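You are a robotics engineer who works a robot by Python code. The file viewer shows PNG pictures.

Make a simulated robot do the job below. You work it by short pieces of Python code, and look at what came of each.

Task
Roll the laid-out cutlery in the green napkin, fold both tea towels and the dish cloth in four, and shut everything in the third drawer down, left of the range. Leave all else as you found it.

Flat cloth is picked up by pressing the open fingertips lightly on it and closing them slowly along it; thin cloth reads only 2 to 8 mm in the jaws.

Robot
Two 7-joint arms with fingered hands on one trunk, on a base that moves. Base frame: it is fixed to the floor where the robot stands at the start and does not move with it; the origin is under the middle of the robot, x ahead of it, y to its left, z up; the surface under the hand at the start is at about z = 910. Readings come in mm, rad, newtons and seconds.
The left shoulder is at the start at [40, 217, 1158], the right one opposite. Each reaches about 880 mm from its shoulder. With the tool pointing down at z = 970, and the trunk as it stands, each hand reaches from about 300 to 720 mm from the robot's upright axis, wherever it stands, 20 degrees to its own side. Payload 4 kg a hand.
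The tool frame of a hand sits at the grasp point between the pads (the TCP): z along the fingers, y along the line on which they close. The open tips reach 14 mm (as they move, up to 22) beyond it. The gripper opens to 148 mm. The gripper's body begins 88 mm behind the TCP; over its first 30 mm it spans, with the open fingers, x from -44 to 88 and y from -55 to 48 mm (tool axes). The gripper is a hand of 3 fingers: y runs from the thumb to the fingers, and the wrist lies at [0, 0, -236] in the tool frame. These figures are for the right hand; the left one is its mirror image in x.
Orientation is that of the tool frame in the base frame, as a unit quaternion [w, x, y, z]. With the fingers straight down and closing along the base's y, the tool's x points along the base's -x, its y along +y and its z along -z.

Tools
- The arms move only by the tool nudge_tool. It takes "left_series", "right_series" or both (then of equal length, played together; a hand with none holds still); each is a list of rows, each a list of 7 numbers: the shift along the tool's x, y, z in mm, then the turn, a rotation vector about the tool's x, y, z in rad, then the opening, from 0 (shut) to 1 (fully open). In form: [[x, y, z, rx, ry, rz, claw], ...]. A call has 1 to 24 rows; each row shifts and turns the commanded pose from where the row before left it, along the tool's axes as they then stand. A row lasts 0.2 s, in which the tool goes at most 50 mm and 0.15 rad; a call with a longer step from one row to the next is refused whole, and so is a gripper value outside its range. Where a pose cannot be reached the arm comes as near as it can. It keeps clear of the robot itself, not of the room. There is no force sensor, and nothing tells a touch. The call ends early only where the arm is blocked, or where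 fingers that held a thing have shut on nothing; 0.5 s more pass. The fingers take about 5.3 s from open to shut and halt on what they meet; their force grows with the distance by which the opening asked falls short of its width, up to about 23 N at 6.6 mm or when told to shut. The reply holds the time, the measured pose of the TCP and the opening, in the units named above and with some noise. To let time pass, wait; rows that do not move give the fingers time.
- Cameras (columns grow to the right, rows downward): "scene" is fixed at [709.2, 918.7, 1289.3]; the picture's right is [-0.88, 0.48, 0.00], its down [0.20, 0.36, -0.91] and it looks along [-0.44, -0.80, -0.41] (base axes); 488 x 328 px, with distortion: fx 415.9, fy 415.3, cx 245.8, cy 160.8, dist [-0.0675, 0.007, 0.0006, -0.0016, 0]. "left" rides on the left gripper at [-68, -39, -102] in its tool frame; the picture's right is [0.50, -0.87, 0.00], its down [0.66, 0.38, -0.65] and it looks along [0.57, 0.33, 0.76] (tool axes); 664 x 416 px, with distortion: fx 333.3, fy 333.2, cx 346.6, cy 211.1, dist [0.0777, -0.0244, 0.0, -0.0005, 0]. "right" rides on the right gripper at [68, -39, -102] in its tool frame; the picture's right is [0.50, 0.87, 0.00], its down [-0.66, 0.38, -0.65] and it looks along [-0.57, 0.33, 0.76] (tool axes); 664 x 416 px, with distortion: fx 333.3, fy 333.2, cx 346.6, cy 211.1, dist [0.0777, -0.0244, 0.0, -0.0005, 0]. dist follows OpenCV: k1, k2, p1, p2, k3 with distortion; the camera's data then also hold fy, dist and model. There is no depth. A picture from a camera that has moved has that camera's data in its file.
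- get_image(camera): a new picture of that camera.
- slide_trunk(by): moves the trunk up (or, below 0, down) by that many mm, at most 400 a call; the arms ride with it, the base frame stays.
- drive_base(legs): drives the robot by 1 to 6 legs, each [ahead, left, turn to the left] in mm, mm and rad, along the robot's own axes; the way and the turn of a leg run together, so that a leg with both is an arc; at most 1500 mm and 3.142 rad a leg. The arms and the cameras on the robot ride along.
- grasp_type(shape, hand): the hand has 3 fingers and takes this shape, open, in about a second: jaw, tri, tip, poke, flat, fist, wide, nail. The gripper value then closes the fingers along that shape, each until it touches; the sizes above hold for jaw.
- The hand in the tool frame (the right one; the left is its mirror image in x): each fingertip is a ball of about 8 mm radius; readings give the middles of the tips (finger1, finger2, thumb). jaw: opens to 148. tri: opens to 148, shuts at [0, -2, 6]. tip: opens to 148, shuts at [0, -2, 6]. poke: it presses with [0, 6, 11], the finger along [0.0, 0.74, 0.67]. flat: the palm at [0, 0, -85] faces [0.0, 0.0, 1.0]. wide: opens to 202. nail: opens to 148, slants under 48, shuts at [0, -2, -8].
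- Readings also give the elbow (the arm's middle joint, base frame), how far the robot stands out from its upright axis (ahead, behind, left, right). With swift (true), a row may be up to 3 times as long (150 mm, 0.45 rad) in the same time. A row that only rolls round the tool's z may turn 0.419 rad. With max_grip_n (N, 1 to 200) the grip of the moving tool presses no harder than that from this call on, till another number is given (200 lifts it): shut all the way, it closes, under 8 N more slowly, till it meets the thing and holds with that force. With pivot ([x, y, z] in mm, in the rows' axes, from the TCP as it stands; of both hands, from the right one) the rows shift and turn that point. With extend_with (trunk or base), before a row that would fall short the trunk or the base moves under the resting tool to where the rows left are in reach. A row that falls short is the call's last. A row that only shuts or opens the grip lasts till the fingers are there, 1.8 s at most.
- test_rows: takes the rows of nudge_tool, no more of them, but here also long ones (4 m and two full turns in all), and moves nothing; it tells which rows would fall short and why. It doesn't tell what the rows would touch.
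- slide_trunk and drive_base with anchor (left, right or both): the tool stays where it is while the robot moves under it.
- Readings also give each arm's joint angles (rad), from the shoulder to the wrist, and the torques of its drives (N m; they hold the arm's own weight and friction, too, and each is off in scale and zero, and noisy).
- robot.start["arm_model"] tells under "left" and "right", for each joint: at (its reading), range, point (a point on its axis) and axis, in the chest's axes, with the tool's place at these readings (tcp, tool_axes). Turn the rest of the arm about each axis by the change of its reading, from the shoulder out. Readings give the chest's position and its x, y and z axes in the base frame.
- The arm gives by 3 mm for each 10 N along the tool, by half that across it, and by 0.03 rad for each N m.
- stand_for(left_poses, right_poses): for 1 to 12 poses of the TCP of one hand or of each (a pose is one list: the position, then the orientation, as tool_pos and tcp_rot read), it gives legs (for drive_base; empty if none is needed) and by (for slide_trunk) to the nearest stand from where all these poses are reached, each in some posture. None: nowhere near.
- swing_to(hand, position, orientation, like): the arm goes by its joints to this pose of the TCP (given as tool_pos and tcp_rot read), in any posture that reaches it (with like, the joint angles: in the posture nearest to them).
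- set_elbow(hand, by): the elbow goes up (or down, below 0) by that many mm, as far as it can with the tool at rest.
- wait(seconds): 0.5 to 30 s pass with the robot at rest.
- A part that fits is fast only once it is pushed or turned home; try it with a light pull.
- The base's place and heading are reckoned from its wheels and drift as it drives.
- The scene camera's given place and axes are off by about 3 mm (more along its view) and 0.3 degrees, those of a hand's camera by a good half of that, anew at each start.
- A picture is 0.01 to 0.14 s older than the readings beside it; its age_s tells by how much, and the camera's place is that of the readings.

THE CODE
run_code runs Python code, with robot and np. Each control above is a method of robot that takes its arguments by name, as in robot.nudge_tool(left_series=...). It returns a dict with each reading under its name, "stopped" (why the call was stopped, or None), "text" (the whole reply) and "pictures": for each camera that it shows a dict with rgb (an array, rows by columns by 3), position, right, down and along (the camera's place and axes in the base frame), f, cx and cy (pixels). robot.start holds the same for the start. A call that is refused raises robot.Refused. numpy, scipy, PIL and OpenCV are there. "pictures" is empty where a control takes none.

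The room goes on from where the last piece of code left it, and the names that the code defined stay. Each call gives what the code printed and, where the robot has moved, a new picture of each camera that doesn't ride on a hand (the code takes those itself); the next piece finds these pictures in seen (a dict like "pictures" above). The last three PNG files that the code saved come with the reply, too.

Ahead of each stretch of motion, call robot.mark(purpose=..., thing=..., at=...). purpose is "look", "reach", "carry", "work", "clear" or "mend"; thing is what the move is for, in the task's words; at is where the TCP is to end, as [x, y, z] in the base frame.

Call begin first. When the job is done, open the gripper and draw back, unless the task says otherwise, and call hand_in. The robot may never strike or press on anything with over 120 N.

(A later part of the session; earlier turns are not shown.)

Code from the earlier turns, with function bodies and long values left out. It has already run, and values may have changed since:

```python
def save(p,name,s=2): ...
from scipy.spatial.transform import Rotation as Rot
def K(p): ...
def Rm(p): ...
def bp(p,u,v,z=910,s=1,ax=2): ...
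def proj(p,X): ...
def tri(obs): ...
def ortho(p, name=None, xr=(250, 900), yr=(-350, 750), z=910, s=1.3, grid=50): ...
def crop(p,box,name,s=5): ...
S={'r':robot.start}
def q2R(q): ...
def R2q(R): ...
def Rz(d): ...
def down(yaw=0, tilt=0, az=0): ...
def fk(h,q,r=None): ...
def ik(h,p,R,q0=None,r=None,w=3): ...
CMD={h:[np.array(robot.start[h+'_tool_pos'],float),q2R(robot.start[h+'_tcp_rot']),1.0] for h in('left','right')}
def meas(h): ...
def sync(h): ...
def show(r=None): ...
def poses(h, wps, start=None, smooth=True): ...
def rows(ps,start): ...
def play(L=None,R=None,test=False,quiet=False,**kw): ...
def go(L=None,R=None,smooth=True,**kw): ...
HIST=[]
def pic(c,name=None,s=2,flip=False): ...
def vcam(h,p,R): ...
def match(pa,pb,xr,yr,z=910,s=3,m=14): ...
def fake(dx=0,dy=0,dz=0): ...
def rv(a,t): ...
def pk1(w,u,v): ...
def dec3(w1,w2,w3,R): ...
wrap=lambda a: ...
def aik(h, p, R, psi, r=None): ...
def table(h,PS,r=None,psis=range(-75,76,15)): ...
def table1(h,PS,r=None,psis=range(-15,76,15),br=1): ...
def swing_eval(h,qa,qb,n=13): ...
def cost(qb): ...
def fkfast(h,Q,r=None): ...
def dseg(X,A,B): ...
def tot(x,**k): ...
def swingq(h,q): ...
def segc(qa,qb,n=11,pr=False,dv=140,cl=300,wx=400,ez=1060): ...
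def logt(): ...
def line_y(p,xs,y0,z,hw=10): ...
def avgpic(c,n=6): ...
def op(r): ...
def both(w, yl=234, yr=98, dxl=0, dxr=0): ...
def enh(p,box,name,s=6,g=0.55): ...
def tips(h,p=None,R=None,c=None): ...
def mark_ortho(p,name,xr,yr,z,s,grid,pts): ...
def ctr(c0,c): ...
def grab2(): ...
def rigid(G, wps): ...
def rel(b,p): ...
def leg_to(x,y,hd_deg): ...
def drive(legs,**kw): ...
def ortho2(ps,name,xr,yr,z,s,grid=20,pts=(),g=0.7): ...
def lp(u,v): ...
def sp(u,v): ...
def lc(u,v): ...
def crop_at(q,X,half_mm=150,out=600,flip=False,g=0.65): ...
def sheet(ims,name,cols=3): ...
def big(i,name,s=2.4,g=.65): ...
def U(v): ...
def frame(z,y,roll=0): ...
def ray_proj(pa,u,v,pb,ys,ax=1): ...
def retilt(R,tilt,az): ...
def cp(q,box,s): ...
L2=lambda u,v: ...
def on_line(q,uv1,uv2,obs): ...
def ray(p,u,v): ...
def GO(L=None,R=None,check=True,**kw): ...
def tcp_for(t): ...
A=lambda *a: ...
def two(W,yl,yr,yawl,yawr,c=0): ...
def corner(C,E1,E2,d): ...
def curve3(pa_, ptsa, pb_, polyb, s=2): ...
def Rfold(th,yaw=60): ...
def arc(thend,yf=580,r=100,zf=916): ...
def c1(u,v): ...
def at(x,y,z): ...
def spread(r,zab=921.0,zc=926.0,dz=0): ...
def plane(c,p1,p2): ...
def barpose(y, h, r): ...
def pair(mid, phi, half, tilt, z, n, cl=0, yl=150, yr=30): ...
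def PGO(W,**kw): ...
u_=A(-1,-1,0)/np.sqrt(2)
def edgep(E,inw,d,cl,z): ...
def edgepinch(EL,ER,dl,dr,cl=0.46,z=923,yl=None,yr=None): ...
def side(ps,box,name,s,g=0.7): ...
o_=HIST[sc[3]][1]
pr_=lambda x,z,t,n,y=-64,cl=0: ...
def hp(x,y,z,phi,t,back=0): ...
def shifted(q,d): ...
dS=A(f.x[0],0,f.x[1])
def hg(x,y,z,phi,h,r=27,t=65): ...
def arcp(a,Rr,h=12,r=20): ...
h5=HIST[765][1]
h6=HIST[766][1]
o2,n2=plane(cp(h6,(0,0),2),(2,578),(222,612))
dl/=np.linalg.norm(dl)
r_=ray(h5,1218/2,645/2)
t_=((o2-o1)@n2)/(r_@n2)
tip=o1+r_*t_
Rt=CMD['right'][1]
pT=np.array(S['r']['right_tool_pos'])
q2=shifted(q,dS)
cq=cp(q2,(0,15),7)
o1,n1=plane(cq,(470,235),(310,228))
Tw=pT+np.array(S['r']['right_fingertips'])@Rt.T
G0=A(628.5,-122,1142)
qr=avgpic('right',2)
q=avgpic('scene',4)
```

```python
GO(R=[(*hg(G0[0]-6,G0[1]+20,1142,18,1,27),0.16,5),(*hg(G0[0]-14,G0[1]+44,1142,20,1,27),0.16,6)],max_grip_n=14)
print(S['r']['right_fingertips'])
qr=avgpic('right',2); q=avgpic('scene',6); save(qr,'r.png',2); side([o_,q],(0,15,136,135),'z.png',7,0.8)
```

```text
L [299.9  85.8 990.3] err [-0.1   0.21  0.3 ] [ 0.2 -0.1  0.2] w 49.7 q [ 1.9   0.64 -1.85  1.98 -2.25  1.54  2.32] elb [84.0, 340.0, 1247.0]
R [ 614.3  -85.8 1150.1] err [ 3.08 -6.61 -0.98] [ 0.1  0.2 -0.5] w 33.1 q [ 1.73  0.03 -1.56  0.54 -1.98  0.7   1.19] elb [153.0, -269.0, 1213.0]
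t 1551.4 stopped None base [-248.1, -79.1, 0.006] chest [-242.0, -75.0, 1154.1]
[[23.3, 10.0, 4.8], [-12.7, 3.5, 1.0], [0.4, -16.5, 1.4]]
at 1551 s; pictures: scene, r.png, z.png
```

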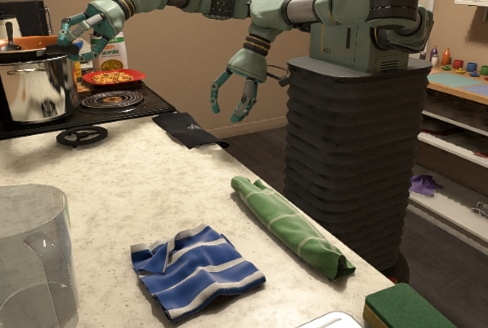

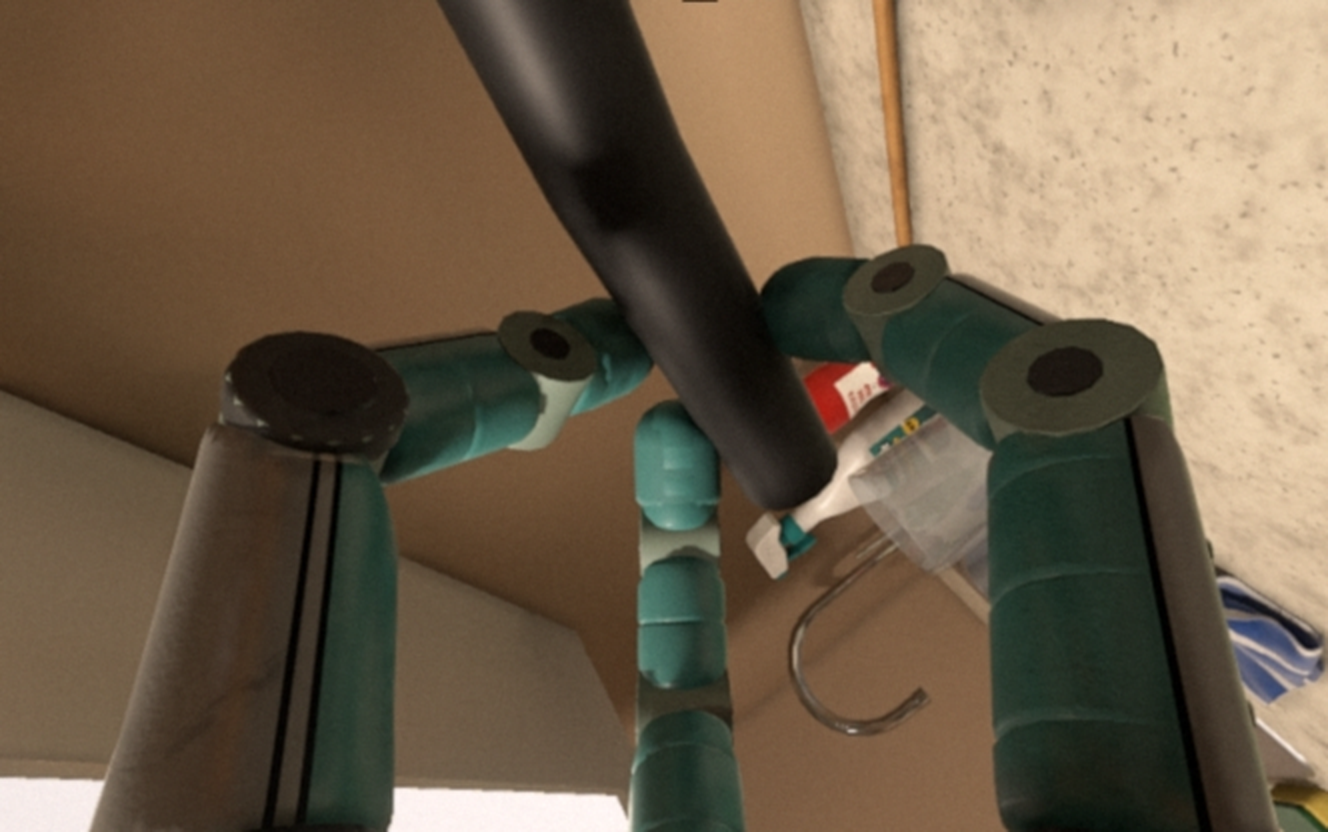

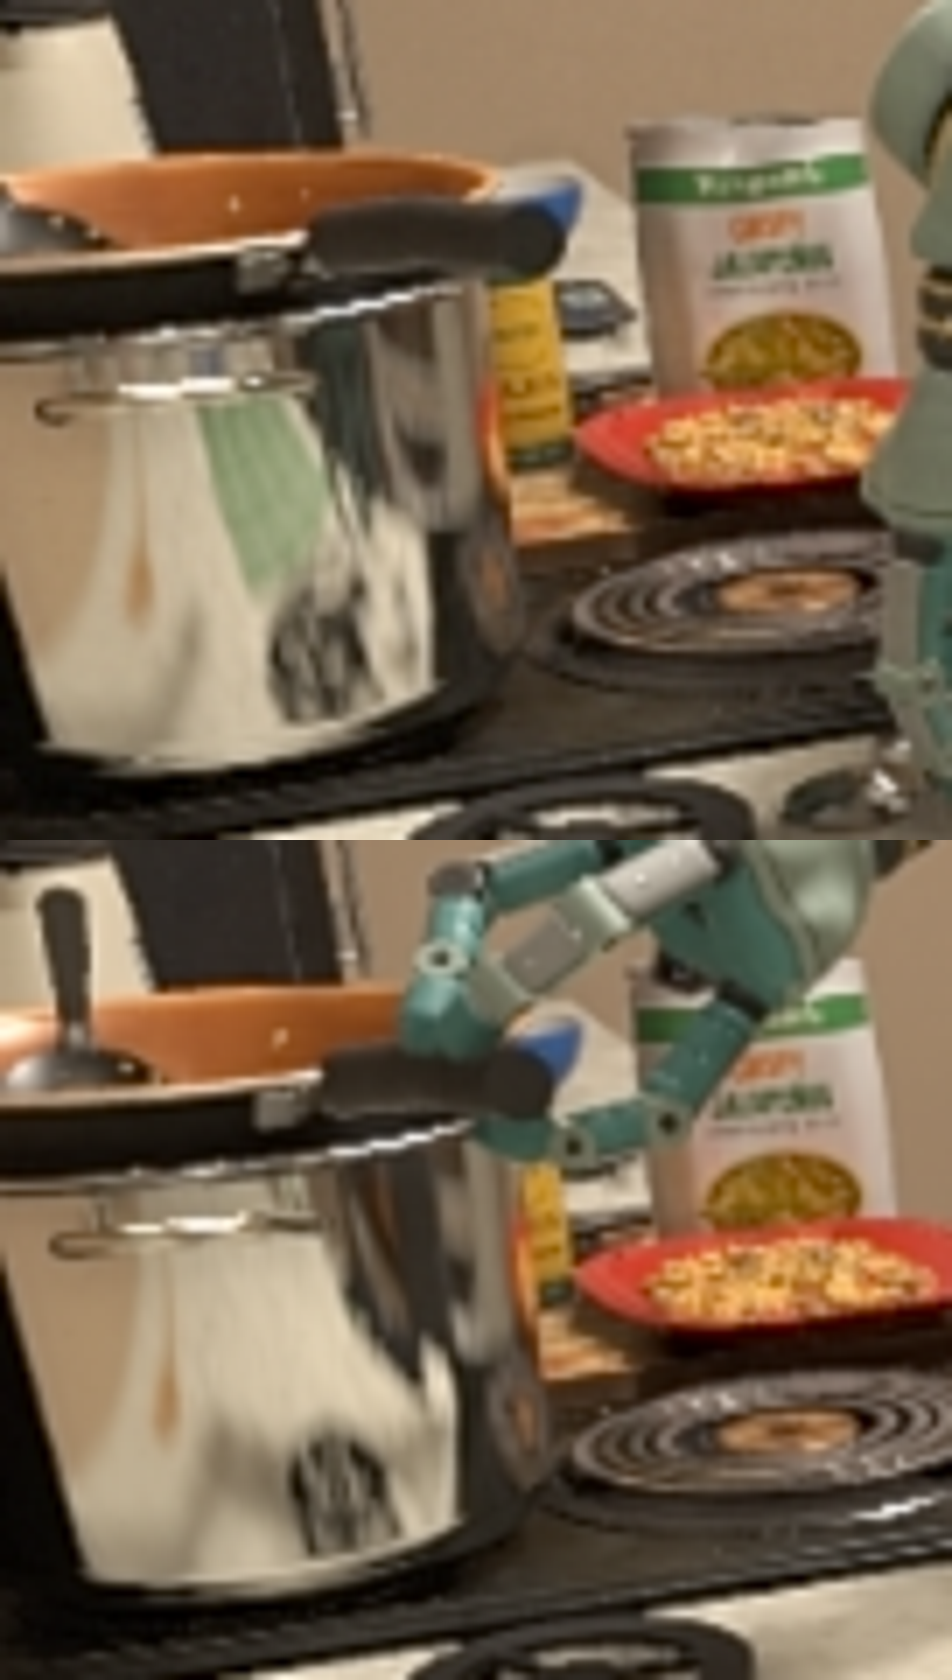

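```python
G1=A(G0[0]-32,G0[1]+55,1142)
GO(R=[(*hg(G0[0]-18,G0[1]+58,1142,21,1,27),0.16,4),(*hg(*G1,23,1,27),0.16,4)],max_grip_n=14)
robot.mark(purpose='clear',thing='pan handle',at=[520,-100,1180])
GO(R=[(*hg(G1[0]+1,G1[1]-4,1142,23,1,29),0.4,5),(*hg(G1[0]+1,G1[1]-4,1142,23,70,34),0.45,4)],smooth=False)
q=avgpic('scene',6); side([o_,q],(0,15,136,135),'z.png',7,0.8)
```

```text
L [299.8  86.2 990.3] err [-0.2   0.61  0.3 ] [ 0.2 -0.1  0.2] w 49.7 q [ 1.9   0.64 -1.85  1.98 -2.25  1.54  2.32] elb [84.0, 340.0, 1247.0]
R [ 594.6  -73.1 1148.8] err [ 1.31 -4.74 -2.28] [-0.1  0.3 -0.3] w 32.2 q [ 1.74  0.1  -1.59  0.74 -2.04  0.71  1.31] elb [153.0, -297.0, 1217.0]
t 1553.6 stopped None base [-248.1, -79.1, 0.006] chest [-242.0, -74.7, 1154.1]
L [299.3  86.9 990.5] err [-0.7   1.31  0.5 ] [ 0.1 -0.   0.2] w 49.7 q [ 1.9   0.64 -1.85  1.97 -2.25  1.54  2.32] elb [84.0, 340.0, 1247.0]
R [ 535.6  -97.6 1182.1] err [-1.8  -1.09  0.28] [ 0.   0.2 -0. ] w 67.7 q [ 1.84  0.32 -1.64  1.2  -2.25  0.84  1.6 ] elb [136.0, -376.0, 1248.0]
t 1556.9 stopped None base [-248.1, -79.1, 0.006] chest [-243.5, -73.8, 1154.1]
at 1557 s; pictures: scene, z.png
```

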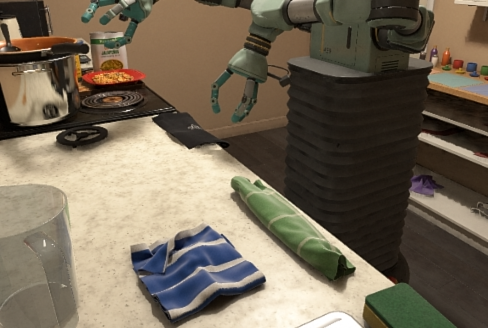

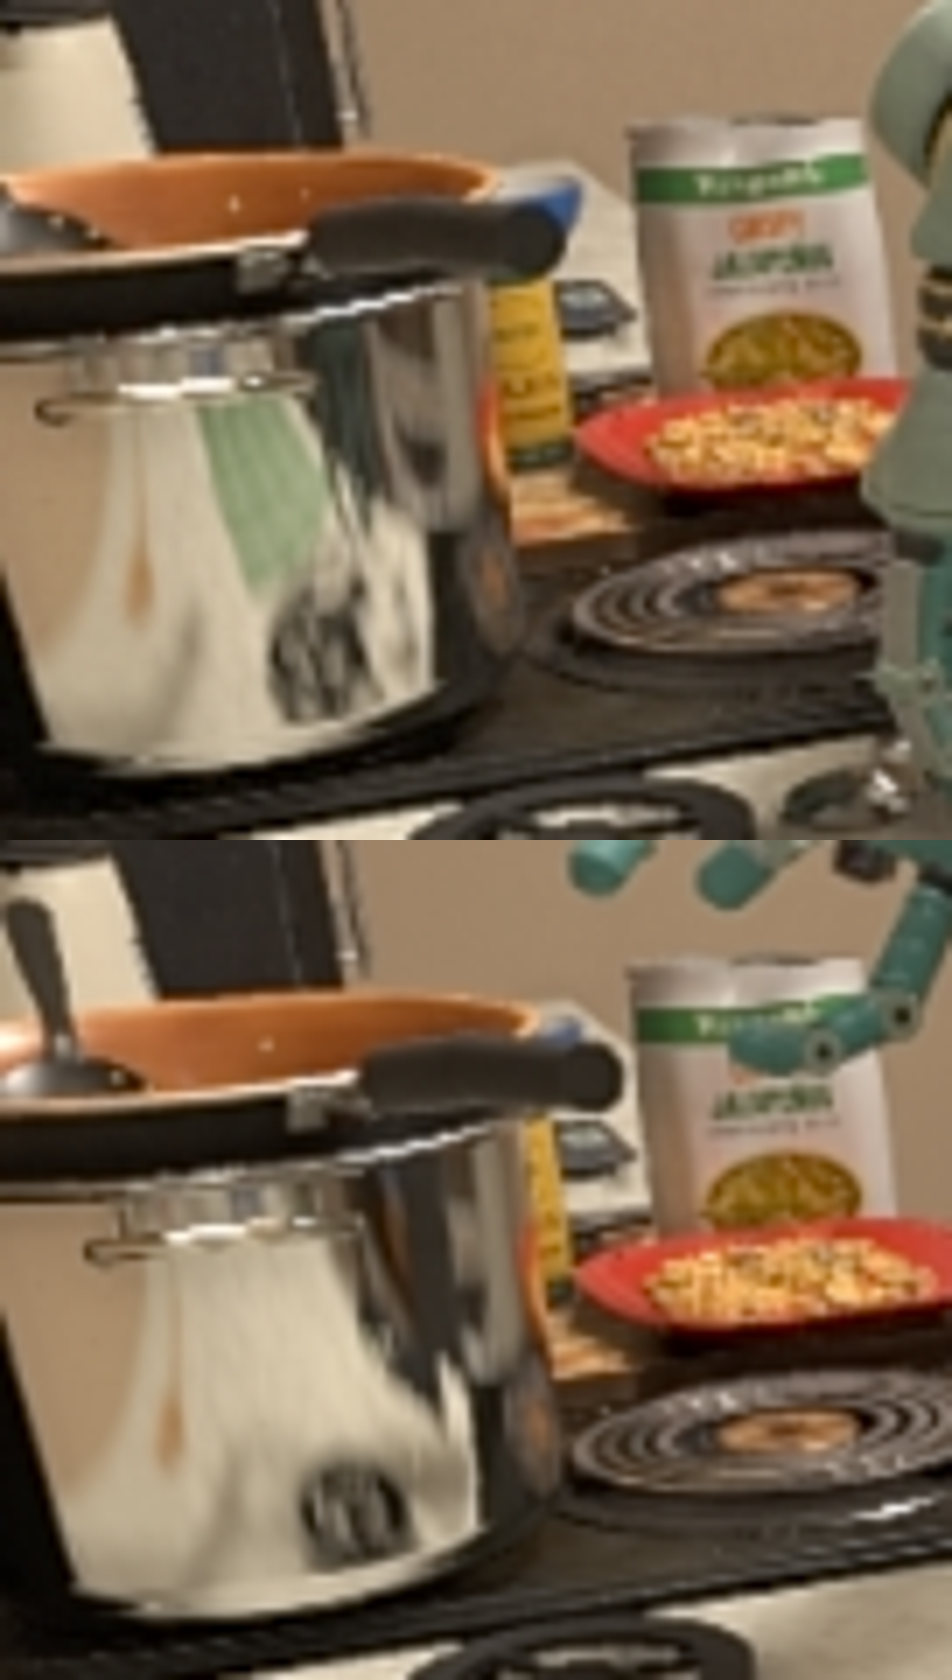

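```python
robot.mark(purpose='reach',thing='grey tea towel',at=[190,-630,980])
GO(L=[(A(190,-79+130,990),down(150,8,0),0.4,11)],R=[(A(370,-160,1120),down(42,38,12),0.42,5),(A(190,-79-130,990),down(30,8,0),0.4,6)],swift=True)
drive([leg_to(-205,-748,0)])
CMD['left'][2]=CMD['right'][2]=0.4
ql=avgpic('left',4); qr=avgpic('right',4)
enh(ql,(0,0,664,416),'a.png',2,0.6); enh(qr,(0,0,664,416),'b.png',2,0.6)
```

```text
L [189.4  51.8 990.6] err [-0.6  0.8  0.6] [ 0.3 -0.   0.3] w 56.6 q [ 1.95  0.58 -1.81  2.1  -1.96  1.66  2.03] elb [90.0, 320.0, 1268.0]
R [ 188.9 -210.3  990.4] err [-1.1 -1.3  0.4] [-0.1  0.   0.1] w 59.5 q [ 1.98  0.62 -1.85  2.12 -1.93  1.62  2.02] elb [85.0, -478.0, 1272.0]
t 1560.5 stopped None base [-248.1, -79.1, 0.006] chest [-244.0, -74.2, 1154.7]
L [ 236.4 -616.2  989.9] err [0. 0. 0.] [0. 0. 0.] w 56.6 q [ 1.95  0.58 -1.81  2.1  -1.96  1.66  2.04] elb [141.0, -348.0, 1267.0]
R [ 232.8 -878.   990.1] err [0. 0. 0.] [0. 0. 0.] w 59.5 q [ 1.98  0.62 -1.85  2.12 -1.94  1.62  2.02] elb [125.0, -1145.0, 1272.0]
t 1564.5 stopped None base [-199.6, -738.0, -0.009] chest [-198.4, -736.2, 1154.8]
at 1564 s; pictures: scene, a.png, b.png
```

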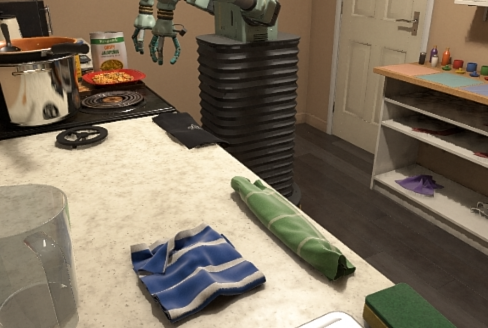

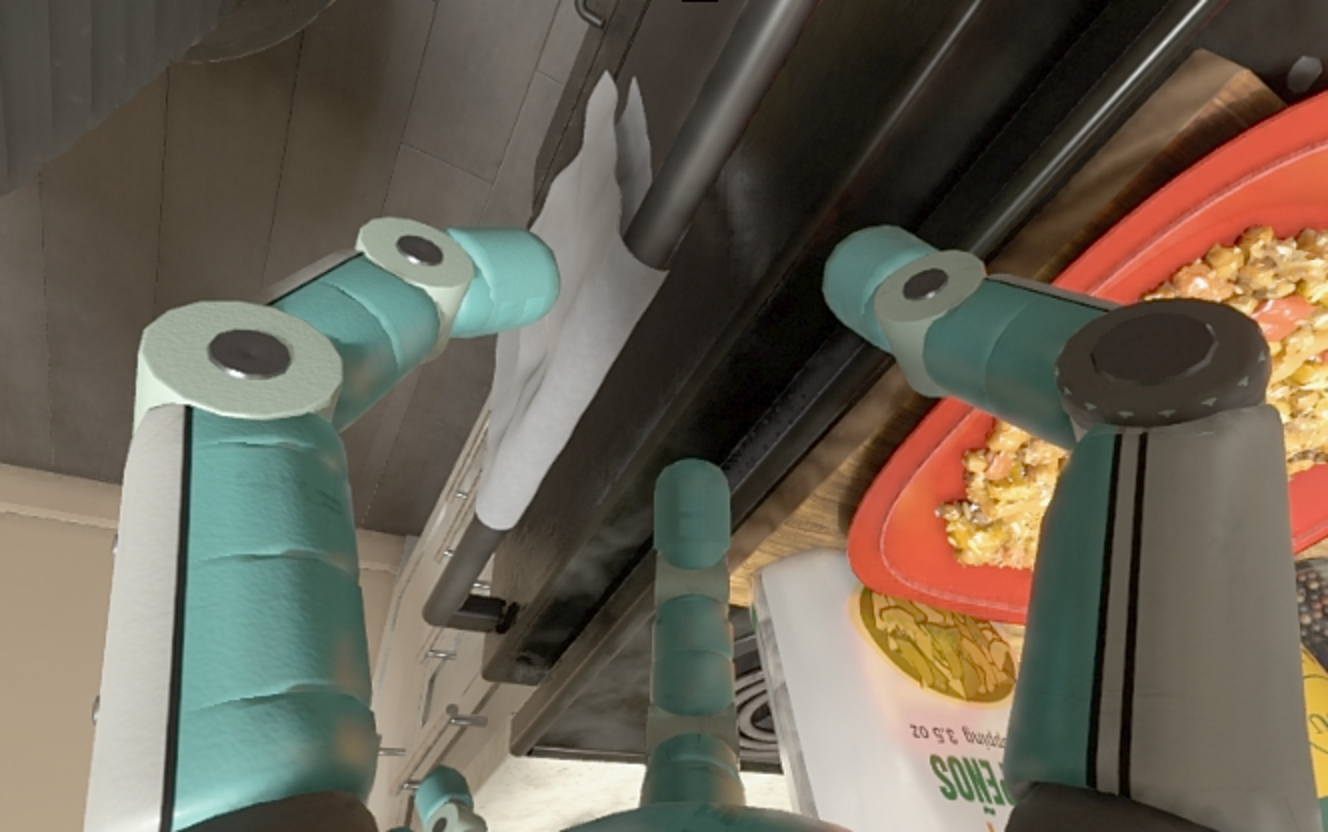

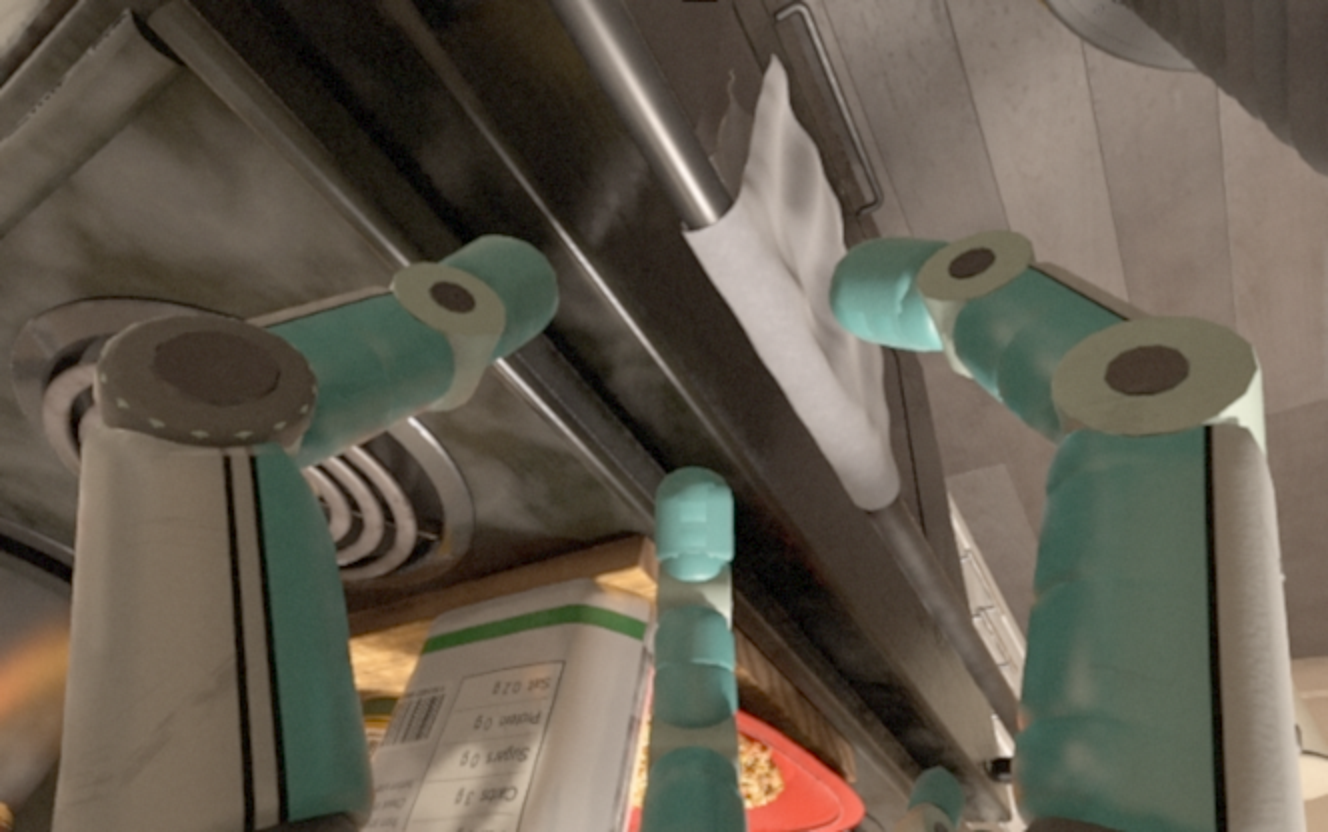

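```python
a2=cp(ql,(0,0),2); b2=cp(qr,(0,0),2)
def barx(c,f1,f2,b1,b2_,y,z=839.7):
    xs=[]
    for p1,p2 in((f1,f2),(b1,b2_)):
        o,n=plane(c,p1,p2); xs.append((n@o-n[1]*y-n[2]*z)/n[0])
    return np.round(xs,1),round(np.mean(xs),1)
print('L',barx(a2,(625,235),(748,0),(668,266),(820,0),-650))
print('R',barx(b2,(733,200),(622,0),(688,226),(551,0),-870))
print('left edge',bp(ql,660,268,852.5,2),tri([a2(665,269),b2(865,510)]))
print('right edge',bp(qr,690,232,852.5,2),tri([a2(505,529),b2(685,233)]))
for x in (243,248,253): print('front',x,bp(ql,607,70,x,2,ax=0).round(0),bp(qr,775,55,x,2,ax=0).round(0))
for x in (266,272,278): print('back',x,bp(ql,634,76,x,2,ax=0).round(0),bp(qr,732,70,x,2,ax=0).round(0))
h5=HIST[765][1]
print('bag',bp(qr,585,580,930,2).round(0),bp(ql,760,570,930,2).round(0))
```

```text
L (array([254.5, 276.6]), np.float64(265.6))
R (array([254.4, 275.6]), np.float64(265.0))
left edge [ 269.56 -665.45  852.5 ] (array([ 271.22, -664.65,  853.11]), [0.1, 0.1])
right edge [ 271.35 -848.7   852.5 ] (array([ 271.14, -849.53,  852.63]), [2.0, 2.0])
front 243 [ 243. -646.  716.] [ 243. -847.  687.]
front 248 [ 248. -654.  685.] [ 248. -840.  655.]
front 253 [ 253. -663.  654.] [ 253. -832.  624.]
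back 266 [ 266. -655.  666.] [ 266. -853.  689.]
back 272 [ 272. -663.  635.] [ 272. -846.  662.]
back 278 [ 278. -671.  604.] [ 278. -840.  635.]
bag [ 371. -756.  930.] [ 350. -740.  930.]
at 1564 s; pictures: none, as the robot has not moved
```

```python
robot.mark(purpose='reach',thing='grey tea towel',at=[269,-690,848])
Rx=lambda a:Rot.from_rotvec([np.radians(a),0,0]).as_matrix()
bar=A(265.3,0,839.7); RL=Rx(-6)@down(150,20,0); RR=Rx(6)@down(30,20,0)
def bp_(Rt,y,h,r):
    ex=A(np.cos(np.radians(20)),0,np.sin(np.radians(20)))
    return A(bar[0],y,bar[2])-Rt[:,2]*(h+6)+ex*0.25*r
def both(prof): return dict(L=[(bp_(RL,-689,h,r),RL,c,n) for h,r,c,n in prof],R=[(bp_(RR,-824,h,r),RR,c,n) for h,r,c,n in prof])
GO(**both([(60,36,0.38,5),(15,36,0.38,3),(0,34,0.36,2)]))
GO(**both([(0,28,0.2,4),(0,28,0,1)]),max_grip_n=9,smooth=False)
print(S['r']['left_fingertips'],S['r']['right_fingertips'])
ql=avgpic('left',2); qr=avgpic('right',2)
enh(ql,(0,0,664,416),'a.png',2,0.6); enh(qr,(0,0,664,416),'b.png',2,0.6)
```

```text
L [ 271.  -689.3  848.4] err [-0.24 -0.89  0.19] [0.4 0.1 0.1] w 51.6 q [ 1.62  0.41 -1.93  2.07 -2.5   1.45  2.45] elb [184.0, -403.0, 1161.0]
R [ 271.4 -825.8  848.5] err [ 0.16 -1.21  0.29] [ 0.2 -0.1 -0.1] w 52.6 q [ 1.63  0.51 -1.95  2.11 -2.5   1.4   2.42] elb [165.0, -1112.0, 1165.0]
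t 1566.8 stopped None base [-199.7, -738.0, -0.009] chest [-198.5, -738.0, 1155.1]
L [ 270.  -689.4  848.1] err [ 0.17 -0.99  0.4 ] [ 0.3  0.  -0.1] w 31.2 q [ 1.61  0.41 -1.93  2.08 -2.5   1.45  2.45] elb [184.0, -403.0, 1161.0]
R [ 270.5 -825.8  847.9] err [ 0.67 -1.21  0.2 ] [ 0.1 -0.1  0.1] w 28.1 q [ 1.63  0.51 -1.95  2.12 -2.5   1.39  2.42] elb [165.0, -1112.0, 1164.0]
t 1570.8 stopped None base [-199.6, -738.0, -0.009] chest [-198.6, -737.7, 1155.2]
[[-22.7, 13.6, 5.8], [12.9, 6.3, 2.3], [-0.2, -19.4, 4.4]] [[22.8, 13.0, 6.0], [-12.7, 5.8, 3.3], [0.1, -17.9, 3.8]]
at 1572 s; pictures: scene, a.png, b.png
```

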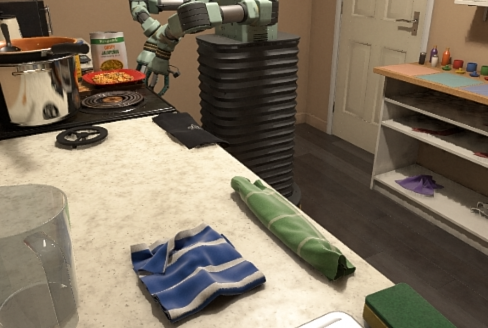

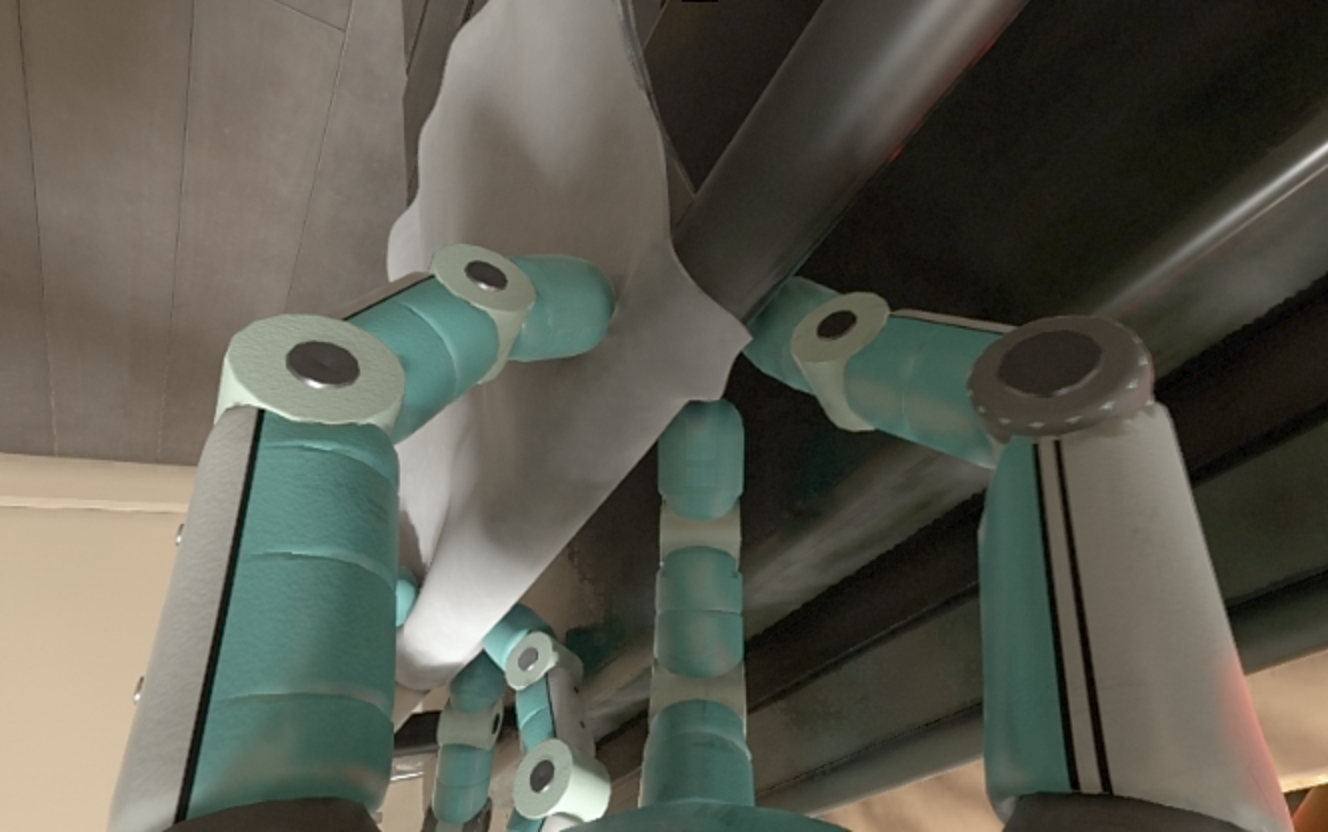

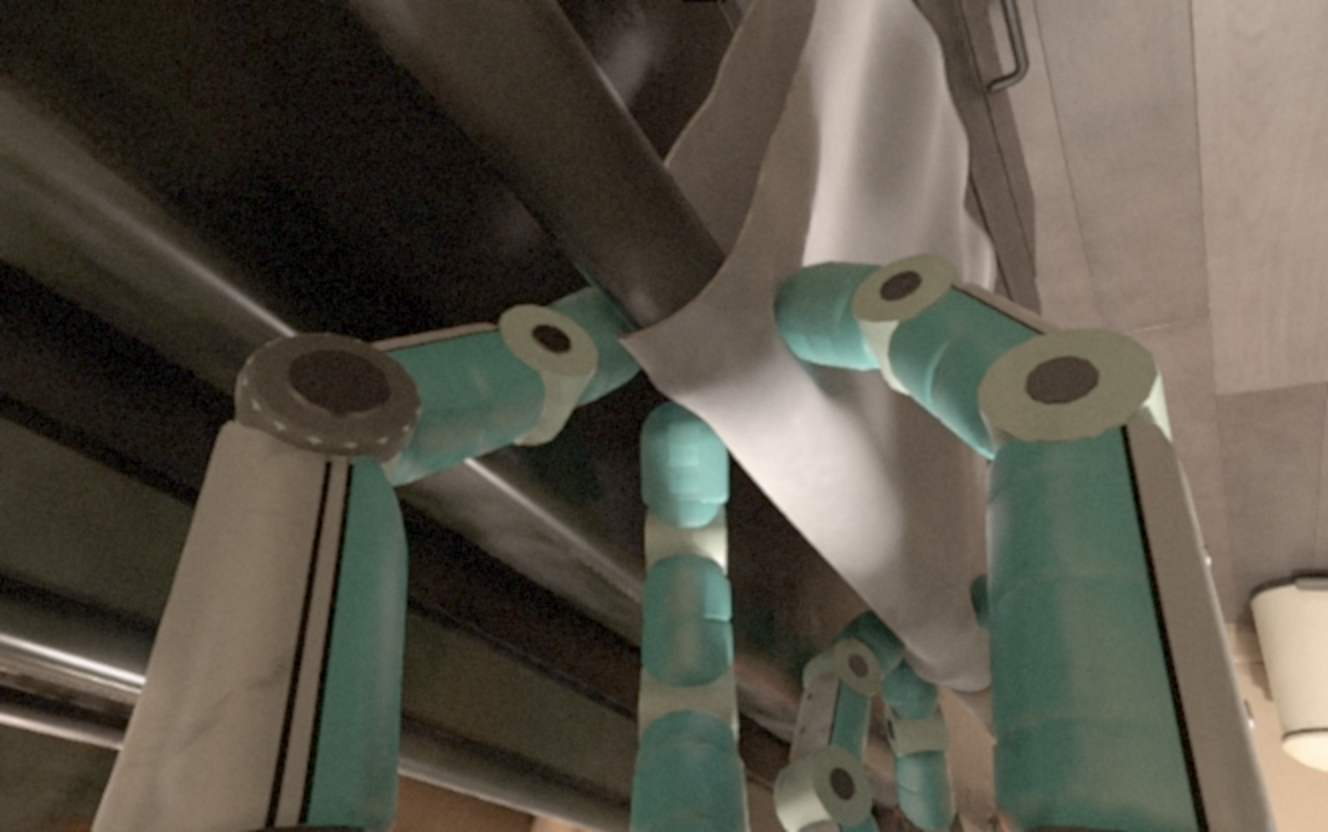

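```python
prof=[(5,26,2),(10,22,3),(14,17,4),(17,12,4),(20,9,4),(23,8,3)]
GO(L=[(bp_(RL,-689-h*0.17,h,r),RL,0,n) for h,r,n in prof]+[(A(259,-691,895),RL,0,4)],R=[(bp_(RR,-824+h*0.17,h,r),RR,0,n) for h,r,n in prof]+[(A(259,-822,895),RR,0,4)],max_grip_n=15,smooth=False)
print(S['r']['left_fingertips'],S['r']['right_fingertips'])
ql=avgpic('left',2); qr=avgpic('right',2)
enh(ql,(0,0,664,416),'a.png',2,0.6); enh(qr,(0,0,664,416),'b.png',2,0.6)
```

```text
L [ 258.4 -692.5  893.9] err [-0.6 -1.5 -1.1] [0.4 0.1 0.1] w 9.4 q [ 1.71  0.42 -1.88  2.14 -2.42  1.51  2.45] elb [182.0, -402.0, 1194.0]
R [ 258.2 -823.1  894.2] err [-0.8 -1.1 -0.8] [ 0.2 -0.1 -0.1] w 9.8 q [ 1.73  0.52 -1.92  2.19 -2.41  1.45  2.42] elb [162.0, -1113.0, 1199.0]
t 1581.9 stopped None base [-199.7, -738.1, -0.009] chest [-198.6, -737.9, 1155.7]
[[-9.4, 6.3, 5.2], [4.9, 0.0, 1.8], [0.4, -10.4, 4.6]] [[9.6, 5.3, 4.2], [-5.5, 4.0, 4.1], [0.3, -10.9, 5.2]]
at 1582 s; pictures: scene, a.png, b.png
```

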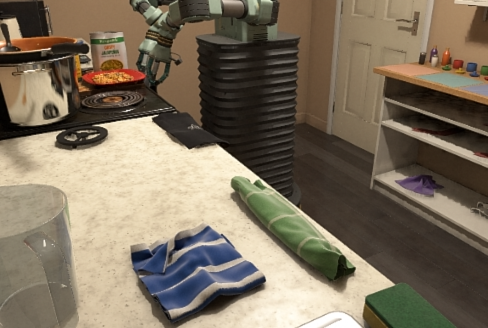

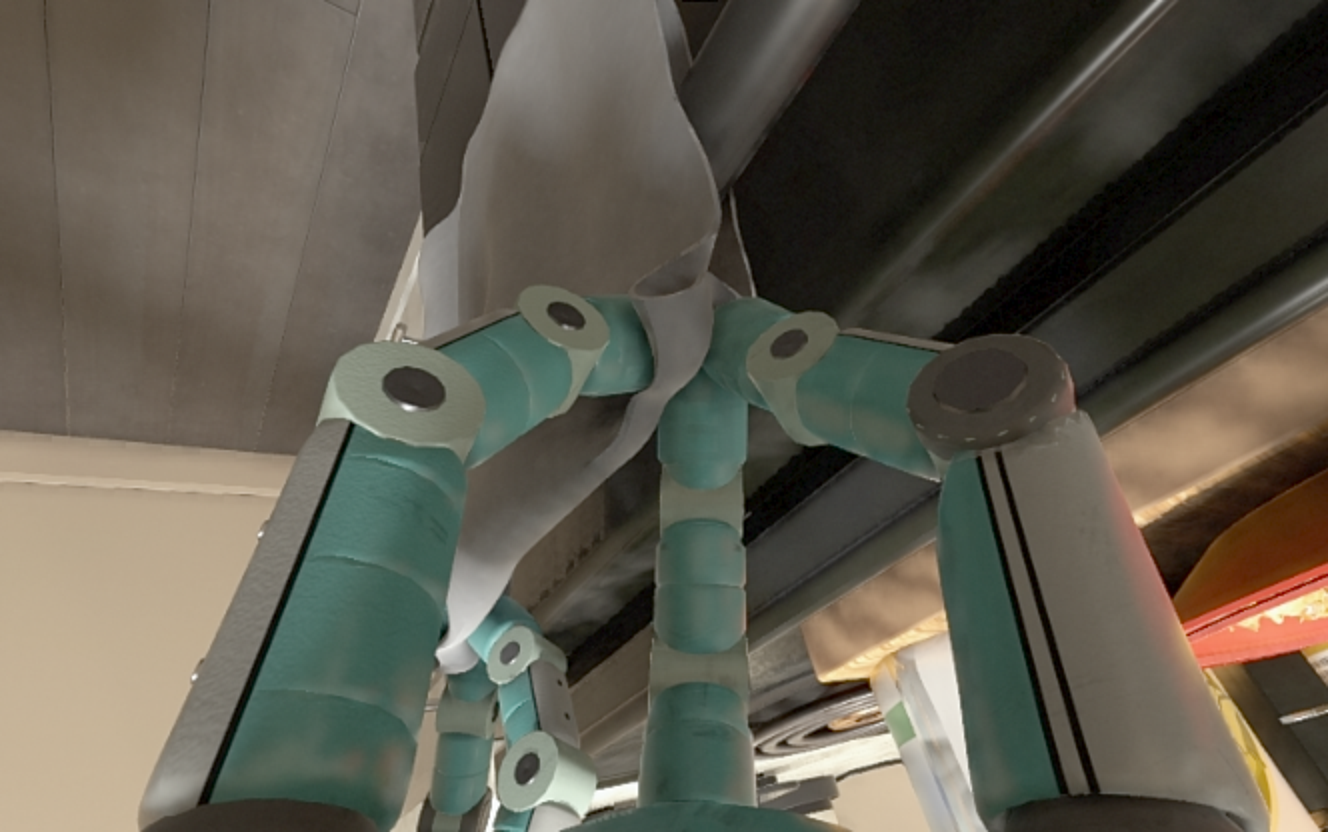

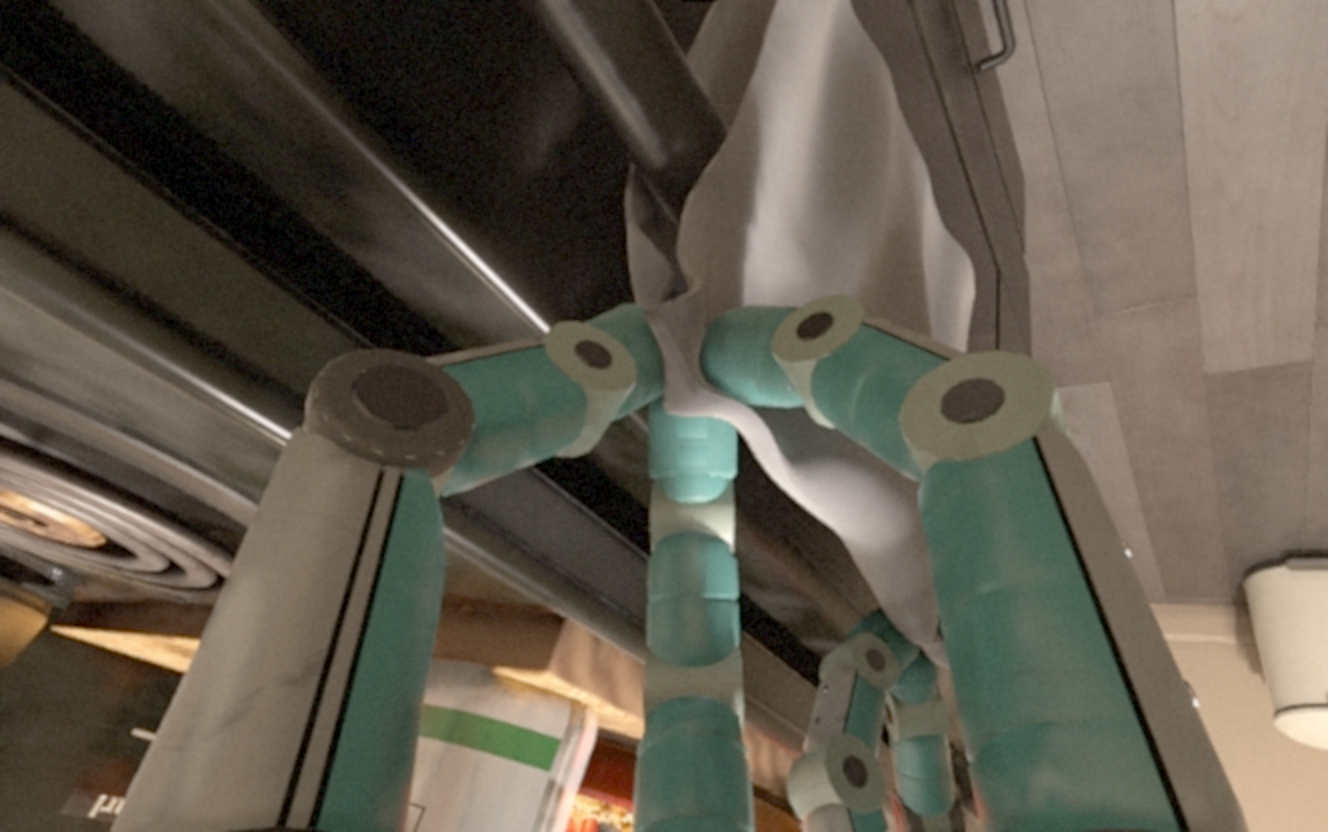

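```python
robot.mark(purpose='carry',thing='grey tea towel',at=[410,260,1150])
GO(L=[(A(260,-691,990),None,0,6),(A(260,-691,1080),None,0,5),(A(218,-675,1150),None,0,5)],R=[(A(260,-822,990),None,0,6),(A(260,-822,1080),None,0,5),(A(218,-806,1150),None,0,5)],max_grip_n=17)
drive([leg_to(-10,195,0)])
CMD['left'][2]=CMD['right'][2]=0
q=avgpic('scene',4); enh(q,(60,0,300,220),'z.png',5,0.7)
```

```text
L [ 216.7 -677.  1149. ] err [-1.3 -2.  -1. ] [0.3 0.  0.2] w 9.1 q [ 2.2   0.49 -1.56  2.07 -1.85  1.8   2.1 ] elb [111.0, -377.0, 1352.0]
R [ 215.8 -807.5 1149.6] err [-2.2 -1.5 -0.4] [ 0.2 -0.1 -0.1] w 8.4 q [ 2.23  0.51 -1.61  2.07 -1.81  1.73  2.1 ] elb [96.0, -1108.0, 1360.0]
t 1586.0 stopped None base [-199.7, -738.0, -0.009] chest [-199.9, -737.7, 1154.5]
L [ 398.9  259.3 1148.7] err [0. 0. 0.] [0. 0. 0.] w 9.1 q [ 2.2   0.49 -1.56  2.06 -1.85  1.8   2.1 ] elb [286.0, 556.0, 1352.0]
R [ 401.   128.7 1149.1] err [0. 0. 0.] [0. 0. 0.] w 8.4 q [ 2.23  0.51 -1.61  2.07 -1.81  1.73  2.1 ] elb [288.0, -175.0, 1360.0]
t 1591.7 stopped None base [-20.9, 188.7, 0.013] chest [-16.5, 188.7, 1154.5]
at 1592 s; pictures: scene, z.png
```

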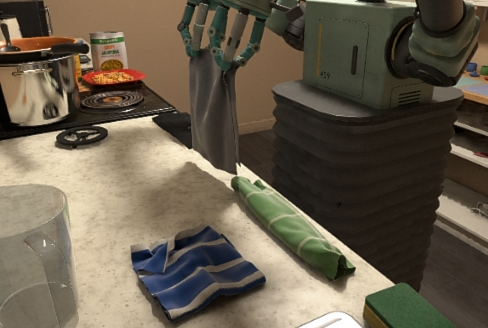

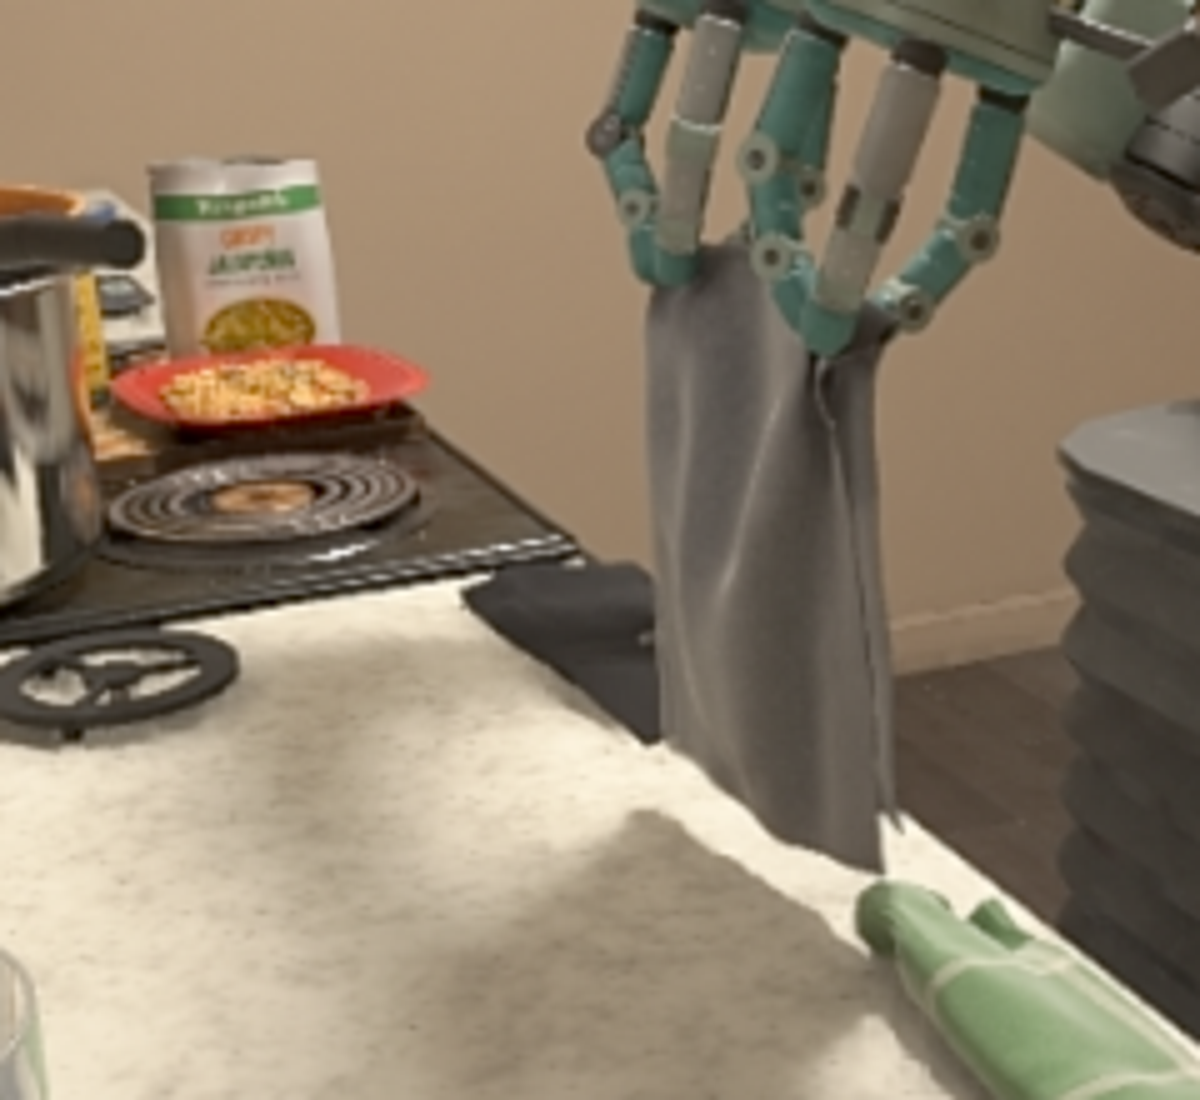

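```python
c=cp(q,(60,0),5); print(bp(*c(882,872)[:3],285,ax=1),bp(*c(902,833)[:3],285,ax=1))
def pair2(mid,phi,half,tilt,z,n,cl=0,yl=150,yr=30,out=0):
    cv=A(-np.sin(np.radians(phi)),np.cos(np.radians(phi)),0); m=A(mid[0],mid[1],z)
    return (m+cv*half,Rz(phi)@Rx(-out)@down(yl,tilt,0),cl,n),(m-cv*half,Rz(phi)@Rx(out)@down(yr,tilt,0),cl,n)
robot.mark(purpose='carry',thing='grey tea towel',at=[419,176,932])
Cm=A(465,130,0); St=Cm-u_*238
W=[pair2((520,255),22,66,32,1158,6,out=6),pair2(St,45,66,45,1146,6,out=6)]
W+=[pair2(St+u_*s,45,66,t,z,n,out=6) for s,z,t,n in [(26,1121,44,3),(64,1090,42,3),(122,1036,37,4),(182,978,31,4),(226,943,26,4),(238,932,25,3)]]
hend=A(590,-32,1145)
print('min cam-handle',min(np.linalg.norm(w[1][0]+w[1][1]@A(68,-39,-102)-hend) for w in W),'min wrist-handle',min(np.linalg.norm(w[1][0]+w[1][1]@A(0,0,-236)-hend) for w in W))
PGO(W,max_grip_n=17)
ql=avgpic('left',2); qr=avgpic('right',2); q=avgpic('scene',4)
enh(ql,(0,0,664,416),'a.png',2,0.8); enh(qr,(0,0,664,416),'b.png',2,0.8); enh(q,(40,80,260,250),'z.png',6,0.7)
```

```text
[380.12 285.   937.05] [371.35 285.   951.57]
min cam-handle 99.51792156300496 min wrist-handle 126.9964881054924
L [418.  175.8 932.4] err [-0.33 -0.87  0.4 ] [ 0.  -0.2  0. ] w 8.4 q [ 1.72  0.03 -1.75  1.94 -2.5   2.1   3.03] elb [379.0, 391.0, 1205.0]
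R [512.2  82.8 932.6] err [ 0.53 -0.53  0.6 ] [-0.1 -0.1 -0.1] w 7.4 q [ 1.67  0.73 -1.74  1.89 -1.95  1.18  1.17] elb [317.0, -244.0, 1181.0]
t 1600.9 stopped None base [-20.9, 188.7, 0.013] chest [-15.7, 186.7, 1155.3]
at 1601 s; pictures: scene, a.png, b.png, z.png
```

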